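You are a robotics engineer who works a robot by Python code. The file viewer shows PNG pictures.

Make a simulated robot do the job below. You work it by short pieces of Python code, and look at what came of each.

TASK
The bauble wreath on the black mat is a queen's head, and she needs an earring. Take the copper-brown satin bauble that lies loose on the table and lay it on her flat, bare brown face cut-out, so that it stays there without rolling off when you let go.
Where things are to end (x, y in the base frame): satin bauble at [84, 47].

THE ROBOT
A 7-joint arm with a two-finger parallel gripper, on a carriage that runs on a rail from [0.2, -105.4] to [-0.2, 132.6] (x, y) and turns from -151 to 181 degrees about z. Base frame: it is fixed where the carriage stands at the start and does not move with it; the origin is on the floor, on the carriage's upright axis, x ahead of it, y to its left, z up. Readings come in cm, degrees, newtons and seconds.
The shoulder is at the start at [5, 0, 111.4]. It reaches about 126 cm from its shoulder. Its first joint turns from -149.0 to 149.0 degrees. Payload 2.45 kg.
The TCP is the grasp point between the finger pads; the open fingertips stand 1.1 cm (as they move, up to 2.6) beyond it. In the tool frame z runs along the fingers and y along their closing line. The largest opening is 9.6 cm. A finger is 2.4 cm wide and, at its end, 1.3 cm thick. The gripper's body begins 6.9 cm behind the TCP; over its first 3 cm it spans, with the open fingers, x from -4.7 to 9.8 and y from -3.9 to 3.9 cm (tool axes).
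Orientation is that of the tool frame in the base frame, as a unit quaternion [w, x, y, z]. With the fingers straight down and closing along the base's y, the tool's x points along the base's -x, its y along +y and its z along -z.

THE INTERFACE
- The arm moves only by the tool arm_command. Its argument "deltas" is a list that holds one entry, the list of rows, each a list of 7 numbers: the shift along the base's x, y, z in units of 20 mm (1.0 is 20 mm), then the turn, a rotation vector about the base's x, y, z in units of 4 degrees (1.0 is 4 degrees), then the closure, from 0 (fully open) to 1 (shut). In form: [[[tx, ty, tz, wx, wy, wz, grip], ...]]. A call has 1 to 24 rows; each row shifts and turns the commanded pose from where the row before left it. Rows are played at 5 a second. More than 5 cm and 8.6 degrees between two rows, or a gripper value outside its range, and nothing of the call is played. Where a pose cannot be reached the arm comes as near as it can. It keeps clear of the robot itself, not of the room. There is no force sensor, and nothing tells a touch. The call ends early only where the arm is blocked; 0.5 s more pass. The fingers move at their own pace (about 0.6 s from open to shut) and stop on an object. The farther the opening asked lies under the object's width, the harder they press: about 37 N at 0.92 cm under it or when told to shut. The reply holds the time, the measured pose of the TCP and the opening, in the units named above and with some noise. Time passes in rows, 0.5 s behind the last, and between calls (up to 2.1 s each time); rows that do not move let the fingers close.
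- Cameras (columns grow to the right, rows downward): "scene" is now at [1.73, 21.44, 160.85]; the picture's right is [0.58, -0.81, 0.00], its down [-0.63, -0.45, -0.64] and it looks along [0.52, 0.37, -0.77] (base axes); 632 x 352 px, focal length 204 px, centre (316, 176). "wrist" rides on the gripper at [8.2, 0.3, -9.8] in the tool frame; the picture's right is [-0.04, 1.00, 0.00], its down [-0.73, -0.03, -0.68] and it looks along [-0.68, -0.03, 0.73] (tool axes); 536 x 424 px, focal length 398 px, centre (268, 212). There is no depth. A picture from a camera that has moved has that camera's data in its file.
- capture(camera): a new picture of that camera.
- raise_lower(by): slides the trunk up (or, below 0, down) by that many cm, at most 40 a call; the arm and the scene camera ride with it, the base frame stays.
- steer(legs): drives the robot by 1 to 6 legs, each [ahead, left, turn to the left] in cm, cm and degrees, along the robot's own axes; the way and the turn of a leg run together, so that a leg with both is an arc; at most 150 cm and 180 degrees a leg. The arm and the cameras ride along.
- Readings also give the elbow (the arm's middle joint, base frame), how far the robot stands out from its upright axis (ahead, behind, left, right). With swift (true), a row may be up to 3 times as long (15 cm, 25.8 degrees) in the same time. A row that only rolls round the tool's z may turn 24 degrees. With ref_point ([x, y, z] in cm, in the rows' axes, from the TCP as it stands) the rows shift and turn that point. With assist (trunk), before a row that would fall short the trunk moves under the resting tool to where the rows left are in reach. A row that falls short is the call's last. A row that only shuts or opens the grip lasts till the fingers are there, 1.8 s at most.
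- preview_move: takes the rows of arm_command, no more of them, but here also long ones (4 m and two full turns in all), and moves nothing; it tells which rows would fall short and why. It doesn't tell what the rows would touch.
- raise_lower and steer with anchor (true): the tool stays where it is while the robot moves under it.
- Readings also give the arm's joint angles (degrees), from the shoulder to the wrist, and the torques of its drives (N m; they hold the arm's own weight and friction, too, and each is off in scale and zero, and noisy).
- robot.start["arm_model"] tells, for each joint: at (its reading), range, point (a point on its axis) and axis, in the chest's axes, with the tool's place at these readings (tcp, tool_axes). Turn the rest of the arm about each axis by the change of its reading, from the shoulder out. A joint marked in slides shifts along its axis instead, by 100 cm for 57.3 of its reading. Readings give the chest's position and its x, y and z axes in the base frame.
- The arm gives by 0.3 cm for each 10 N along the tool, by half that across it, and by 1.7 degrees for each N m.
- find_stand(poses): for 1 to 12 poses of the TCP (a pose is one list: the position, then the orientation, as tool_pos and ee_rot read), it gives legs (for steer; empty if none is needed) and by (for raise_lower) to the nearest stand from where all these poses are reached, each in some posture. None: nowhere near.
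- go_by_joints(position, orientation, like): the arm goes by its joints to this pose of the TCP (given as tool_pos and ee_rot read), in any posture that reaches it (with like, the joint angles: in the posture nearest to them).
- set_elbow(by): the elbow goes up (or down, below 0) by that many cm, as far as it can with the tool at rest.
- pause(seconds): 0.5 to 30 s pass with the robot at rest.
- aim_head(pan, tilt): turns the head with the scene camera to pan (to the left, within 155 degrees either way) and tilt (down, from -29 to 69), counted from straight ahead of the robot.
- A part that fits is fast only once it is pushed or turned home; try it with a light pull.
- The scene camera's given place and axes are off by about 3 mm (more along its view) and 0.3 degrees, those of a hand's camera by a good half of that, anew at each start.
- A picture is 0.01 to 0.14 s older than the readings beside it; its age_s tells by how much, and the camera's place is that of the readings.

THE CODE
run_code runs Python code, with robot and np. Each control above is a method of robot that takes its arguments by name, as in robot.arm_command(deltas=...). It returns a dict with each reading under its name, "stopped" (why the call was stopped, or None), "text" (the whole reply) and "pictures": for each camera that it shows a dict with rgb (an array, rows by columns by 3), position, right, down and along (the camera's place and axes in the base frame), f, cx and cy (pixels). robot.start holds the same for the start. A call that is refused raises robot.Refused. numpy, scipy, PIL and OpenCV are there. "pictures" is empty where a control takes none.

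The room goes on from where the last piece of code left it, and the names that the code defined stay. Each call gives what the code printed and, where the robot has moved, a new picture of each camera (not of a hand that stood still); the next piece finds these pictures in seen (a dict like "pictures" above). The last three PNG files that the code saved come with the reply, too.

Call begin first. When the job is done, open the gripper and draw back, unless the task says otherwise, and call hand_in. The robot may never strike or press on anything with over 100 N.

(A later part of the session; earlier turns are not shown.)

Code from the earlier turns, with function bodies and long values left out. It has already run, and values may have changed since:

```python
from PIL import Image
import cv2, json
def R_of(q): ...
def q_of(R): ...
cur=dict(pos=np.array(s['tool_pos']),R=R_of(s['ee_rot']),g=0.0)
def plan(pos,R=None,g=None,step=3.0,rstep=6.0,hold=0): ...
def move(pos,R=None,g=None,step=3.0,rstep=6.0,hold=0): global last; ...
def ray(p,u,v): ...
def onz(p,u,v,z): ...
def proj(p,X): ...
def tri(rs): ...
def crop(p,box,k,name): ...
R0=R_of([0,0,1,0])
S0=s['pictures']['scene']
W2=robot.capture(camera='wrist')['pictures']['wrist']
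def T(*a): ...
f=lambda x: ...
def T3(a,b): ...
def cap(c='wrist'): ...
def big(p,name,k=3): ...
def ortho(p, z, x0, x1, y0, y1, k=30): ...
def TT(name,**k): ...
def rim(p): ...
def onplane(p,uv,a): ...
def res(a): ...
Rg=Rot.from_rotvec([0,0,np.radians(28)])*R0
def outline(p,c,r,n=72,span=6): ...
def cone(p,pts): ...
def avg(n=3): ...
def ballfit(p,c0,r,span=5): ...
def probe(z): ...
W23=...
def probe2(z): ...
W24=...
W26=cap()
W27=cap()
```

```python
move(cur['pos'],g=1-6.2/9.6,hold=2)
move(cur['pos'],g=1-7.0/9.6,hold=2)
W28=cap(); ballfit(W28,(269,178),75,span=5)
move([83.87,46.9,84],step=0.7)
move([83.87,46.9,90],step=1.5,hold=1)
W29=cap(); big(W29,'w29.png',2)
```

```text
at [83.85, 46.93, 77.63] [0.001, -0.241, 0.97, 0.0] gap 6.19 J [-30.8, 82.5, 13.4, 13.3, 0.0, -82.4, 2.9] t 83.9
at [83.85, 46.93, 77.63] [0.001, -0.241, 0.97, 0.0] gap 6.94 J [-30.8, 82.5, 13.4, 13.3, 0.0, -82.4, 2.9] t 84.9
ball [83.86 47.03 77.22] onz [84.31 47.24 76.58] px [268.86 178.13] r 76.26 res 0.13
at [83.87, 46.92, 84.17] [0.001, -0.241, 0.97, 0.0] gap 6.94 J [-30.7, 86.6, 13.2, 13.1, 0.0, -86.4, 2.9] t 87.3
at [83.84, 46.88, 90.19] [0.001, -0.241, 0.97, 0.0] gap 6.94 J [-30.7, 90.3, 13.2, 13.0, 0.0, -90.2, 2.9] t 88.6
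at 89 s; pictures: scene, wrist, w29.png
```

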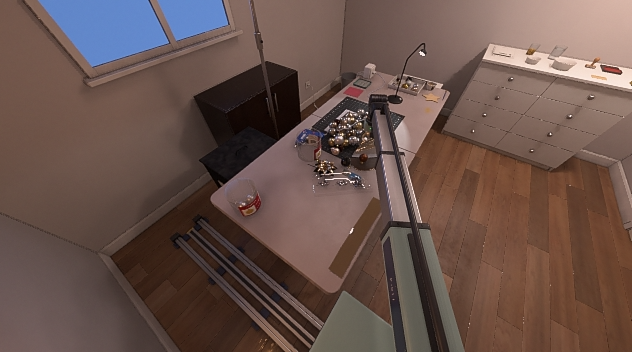

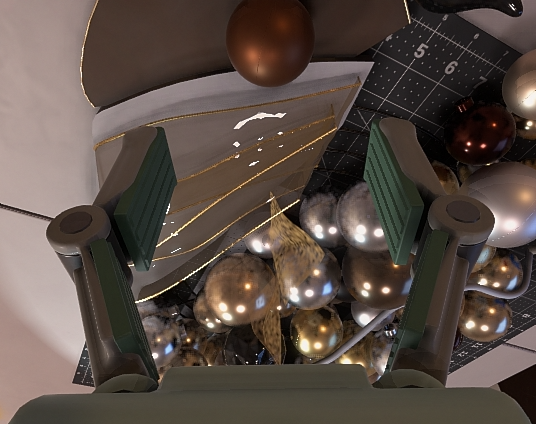

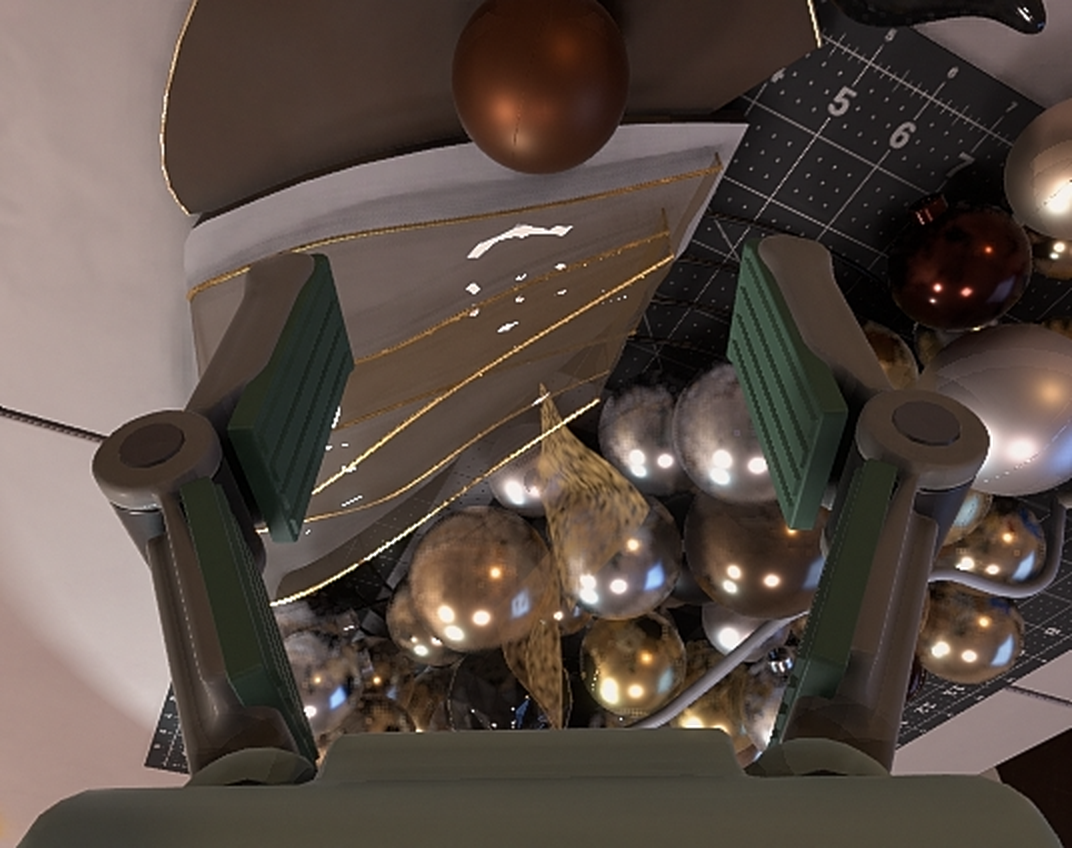

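```python
move([70,44,100],R0,g=0,step=2.5,hold=2)
Wa=cap(); uv=proj(Wa,[83.86,47.03,77.22]); print(uv)
rr=2.475/np.linalg.norm(Wa['position']-np.array([83.86,47.03,77.22]))*398*1.02
robot.pause(seconds=10)
Wb=cap()
for W in (Wa,Wb): print(onz(W,*uv,77.22)); 
print('diff',np.abs(cv2.GaussianBlur(Wa['rgb'].astype('f4'),(0,0),1)-cv2.GaussianBlur(Wb['rgb'].astype('f4'),(0,0),1))[int(uv[1])-45:int(uv[1])+45,int(uv[0])-45:int(uv[0])+45].mean())
im=Wb['rgb'].copy(); im=cv2.resize(im,None,fx=2,fy=2,interpolation=cv2.INTER_CUBIC)
t=proj(Wb,[84,47,77.22])*2; cv2.drawMarker(im,(int(t[0]),int(t[1])),(0,255,0),cv2.MARKER_CROSS,14)
Image.fromarray(np.hstack([cv2.resize(W2['rgb'],None,fx=2,fy=2,interpolation=cv2.INTER_CUBIC),im])).save('cmp.png')
move([66,0,106],R0,step=3.5,hold=2)
S2=cap('scene')
a=Image.fromarray(S0['rgb']).crop((210,60,460,240)).resize((1000,720),Image.LANCZOS); b=Image.fromarray(S2['rgb']).crop((210,60,460,240)).resize((1000,720),Image.LANCZOS)
Image.fromarray(np.hstack([np.array(a),np.array(b)])).save('cmp2.png')
```

```text
at [69.94, 44.33, 100.01] [0.002, -0.001, 1.0, 0.001] gap 9.54 J [-34.3, 97.5, 9.6, 9.4, 0.2, -97.3, 34.2] t 90.4
[299.26981904 148.11903721]
[83.86070057 47.0301608  77.22      ]
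[83.80217185 47.07959687 77.22      ]
diff 1.8076092
at [66.18, -0.11, 106.25] [0.0, -0.001, 1.0, 0.004] gap 9.54 J [0.3, 105.2, 5.0, 4.9, 0.5, -105.2, -0.4] t 103.5
at 104 s; pictures: scene, wrist, cmp2.png
```

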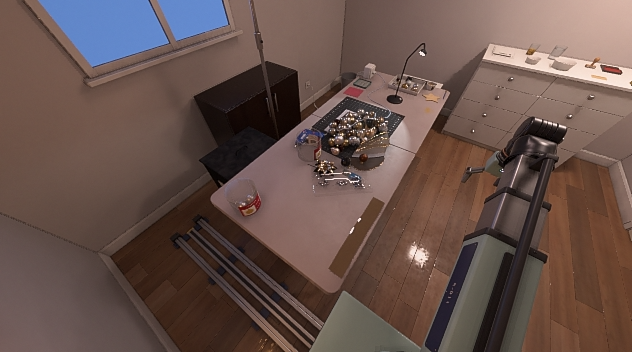

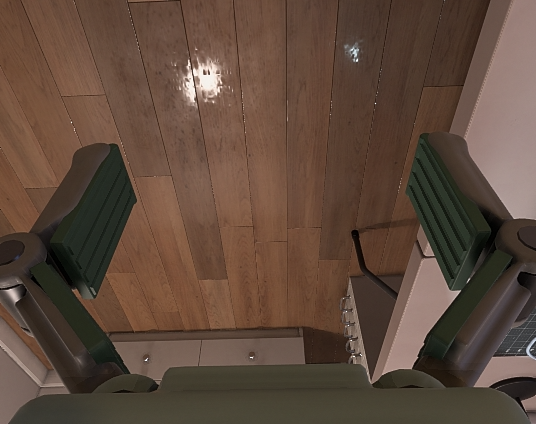

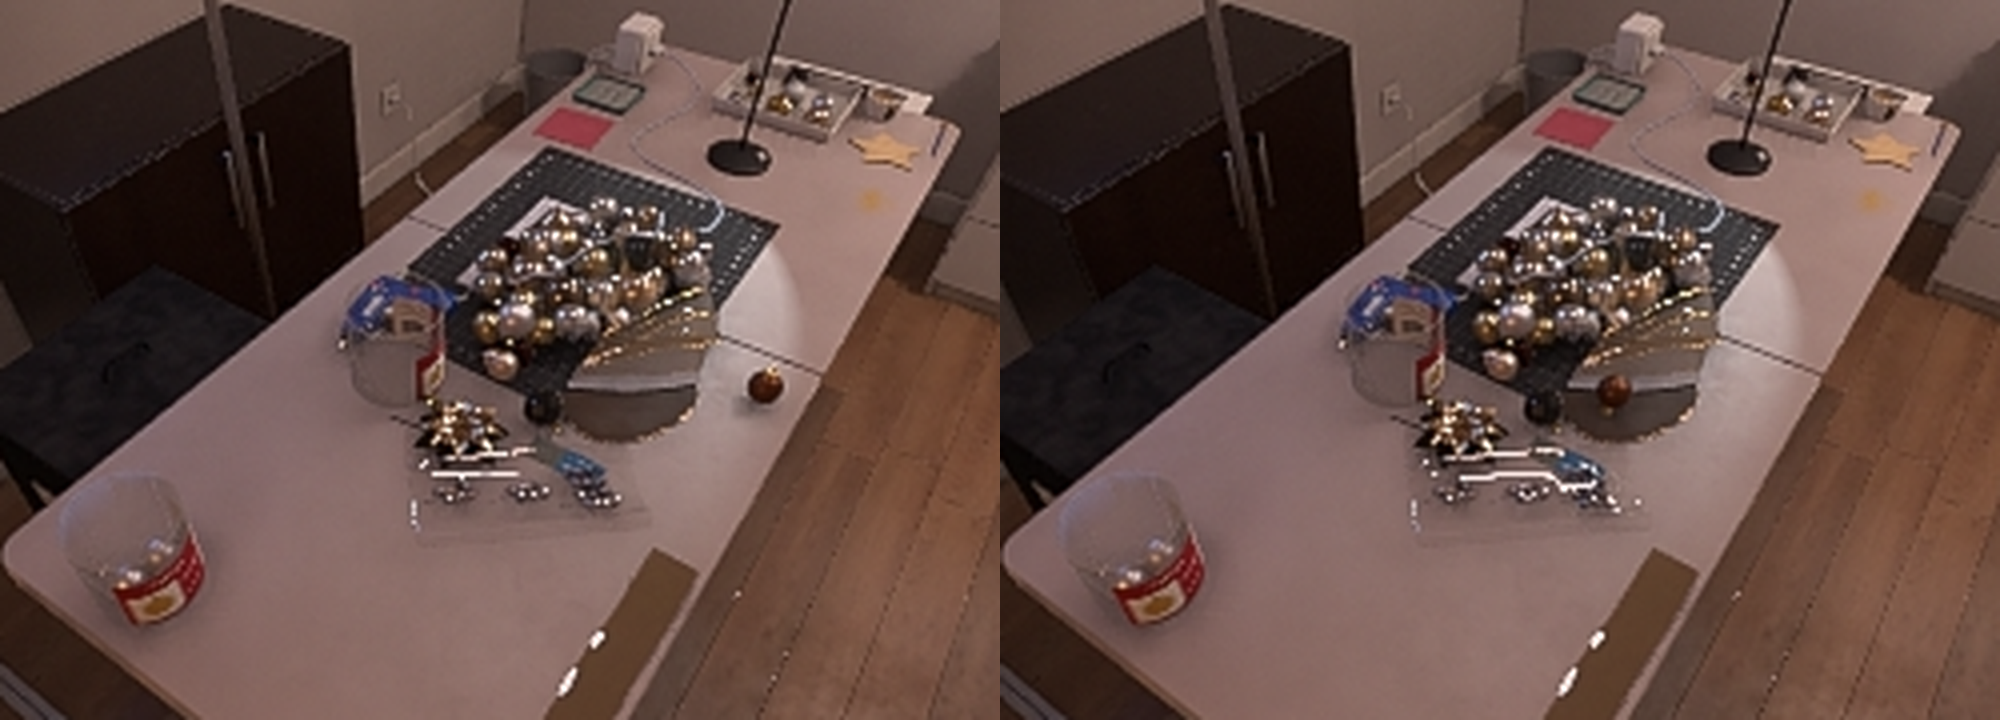

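View /workdir/runs/start0/cmp.png

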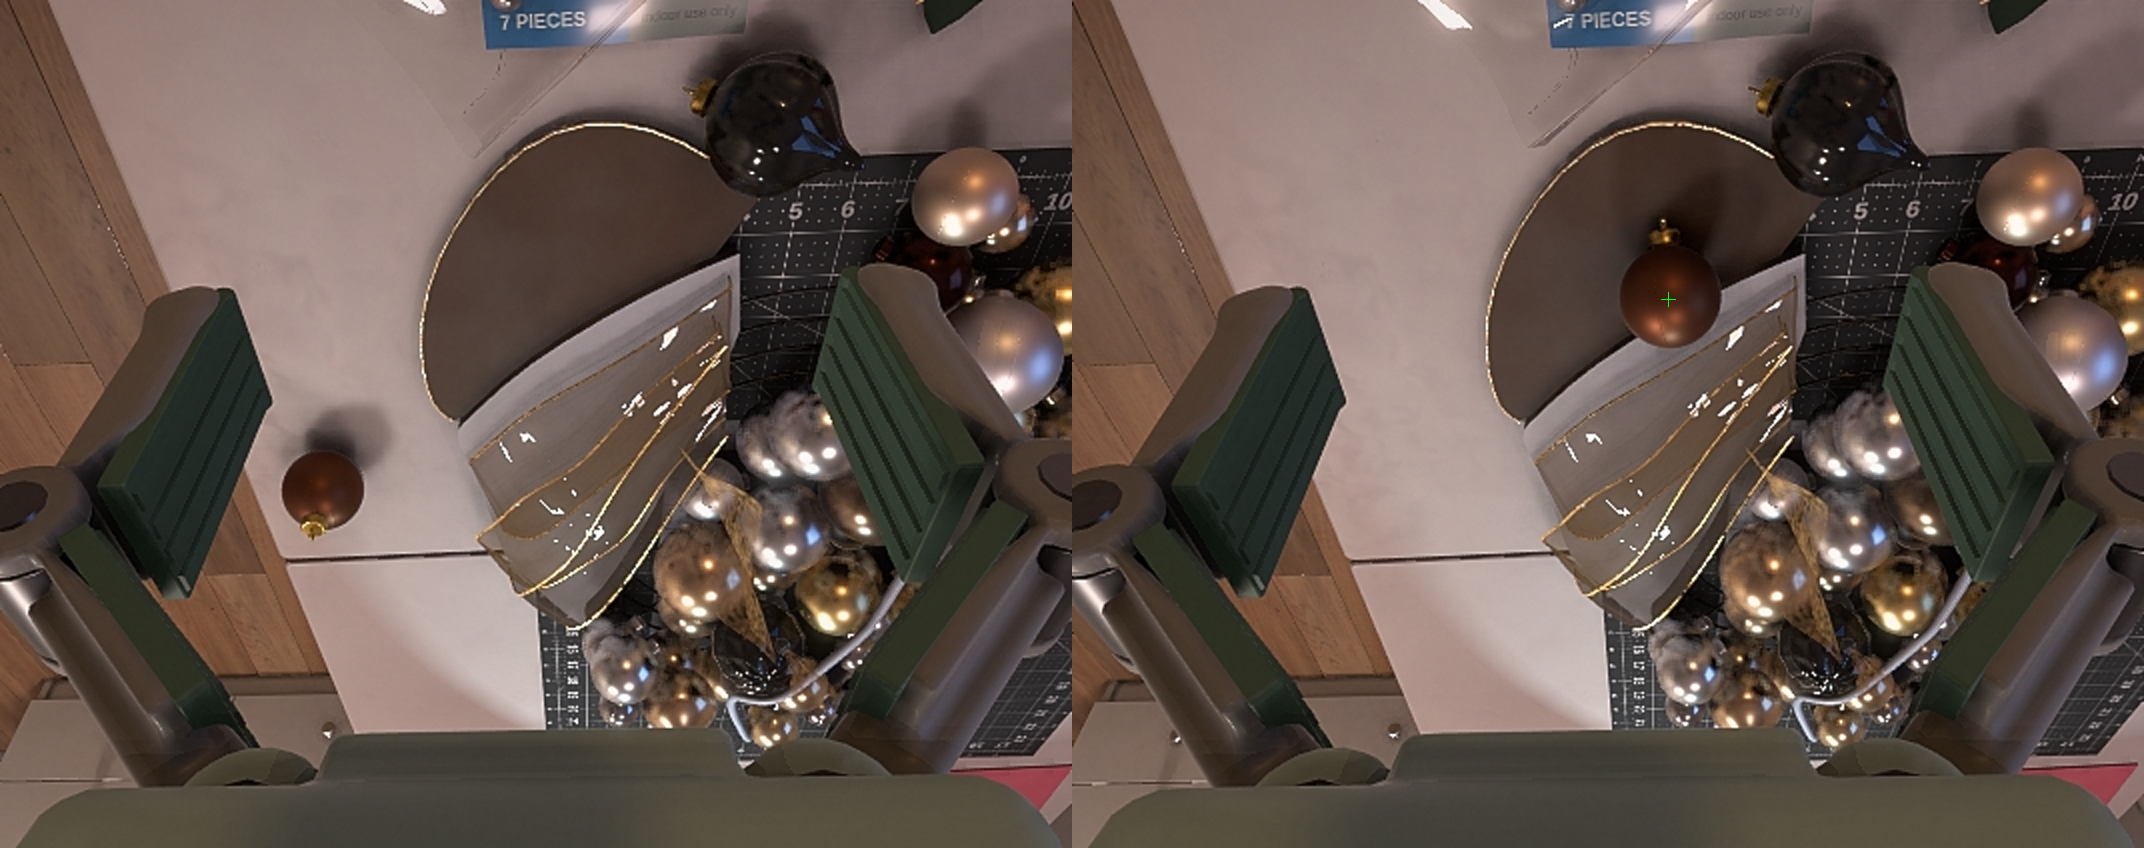

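Request:
hand_in()

```text
Handed in.
```

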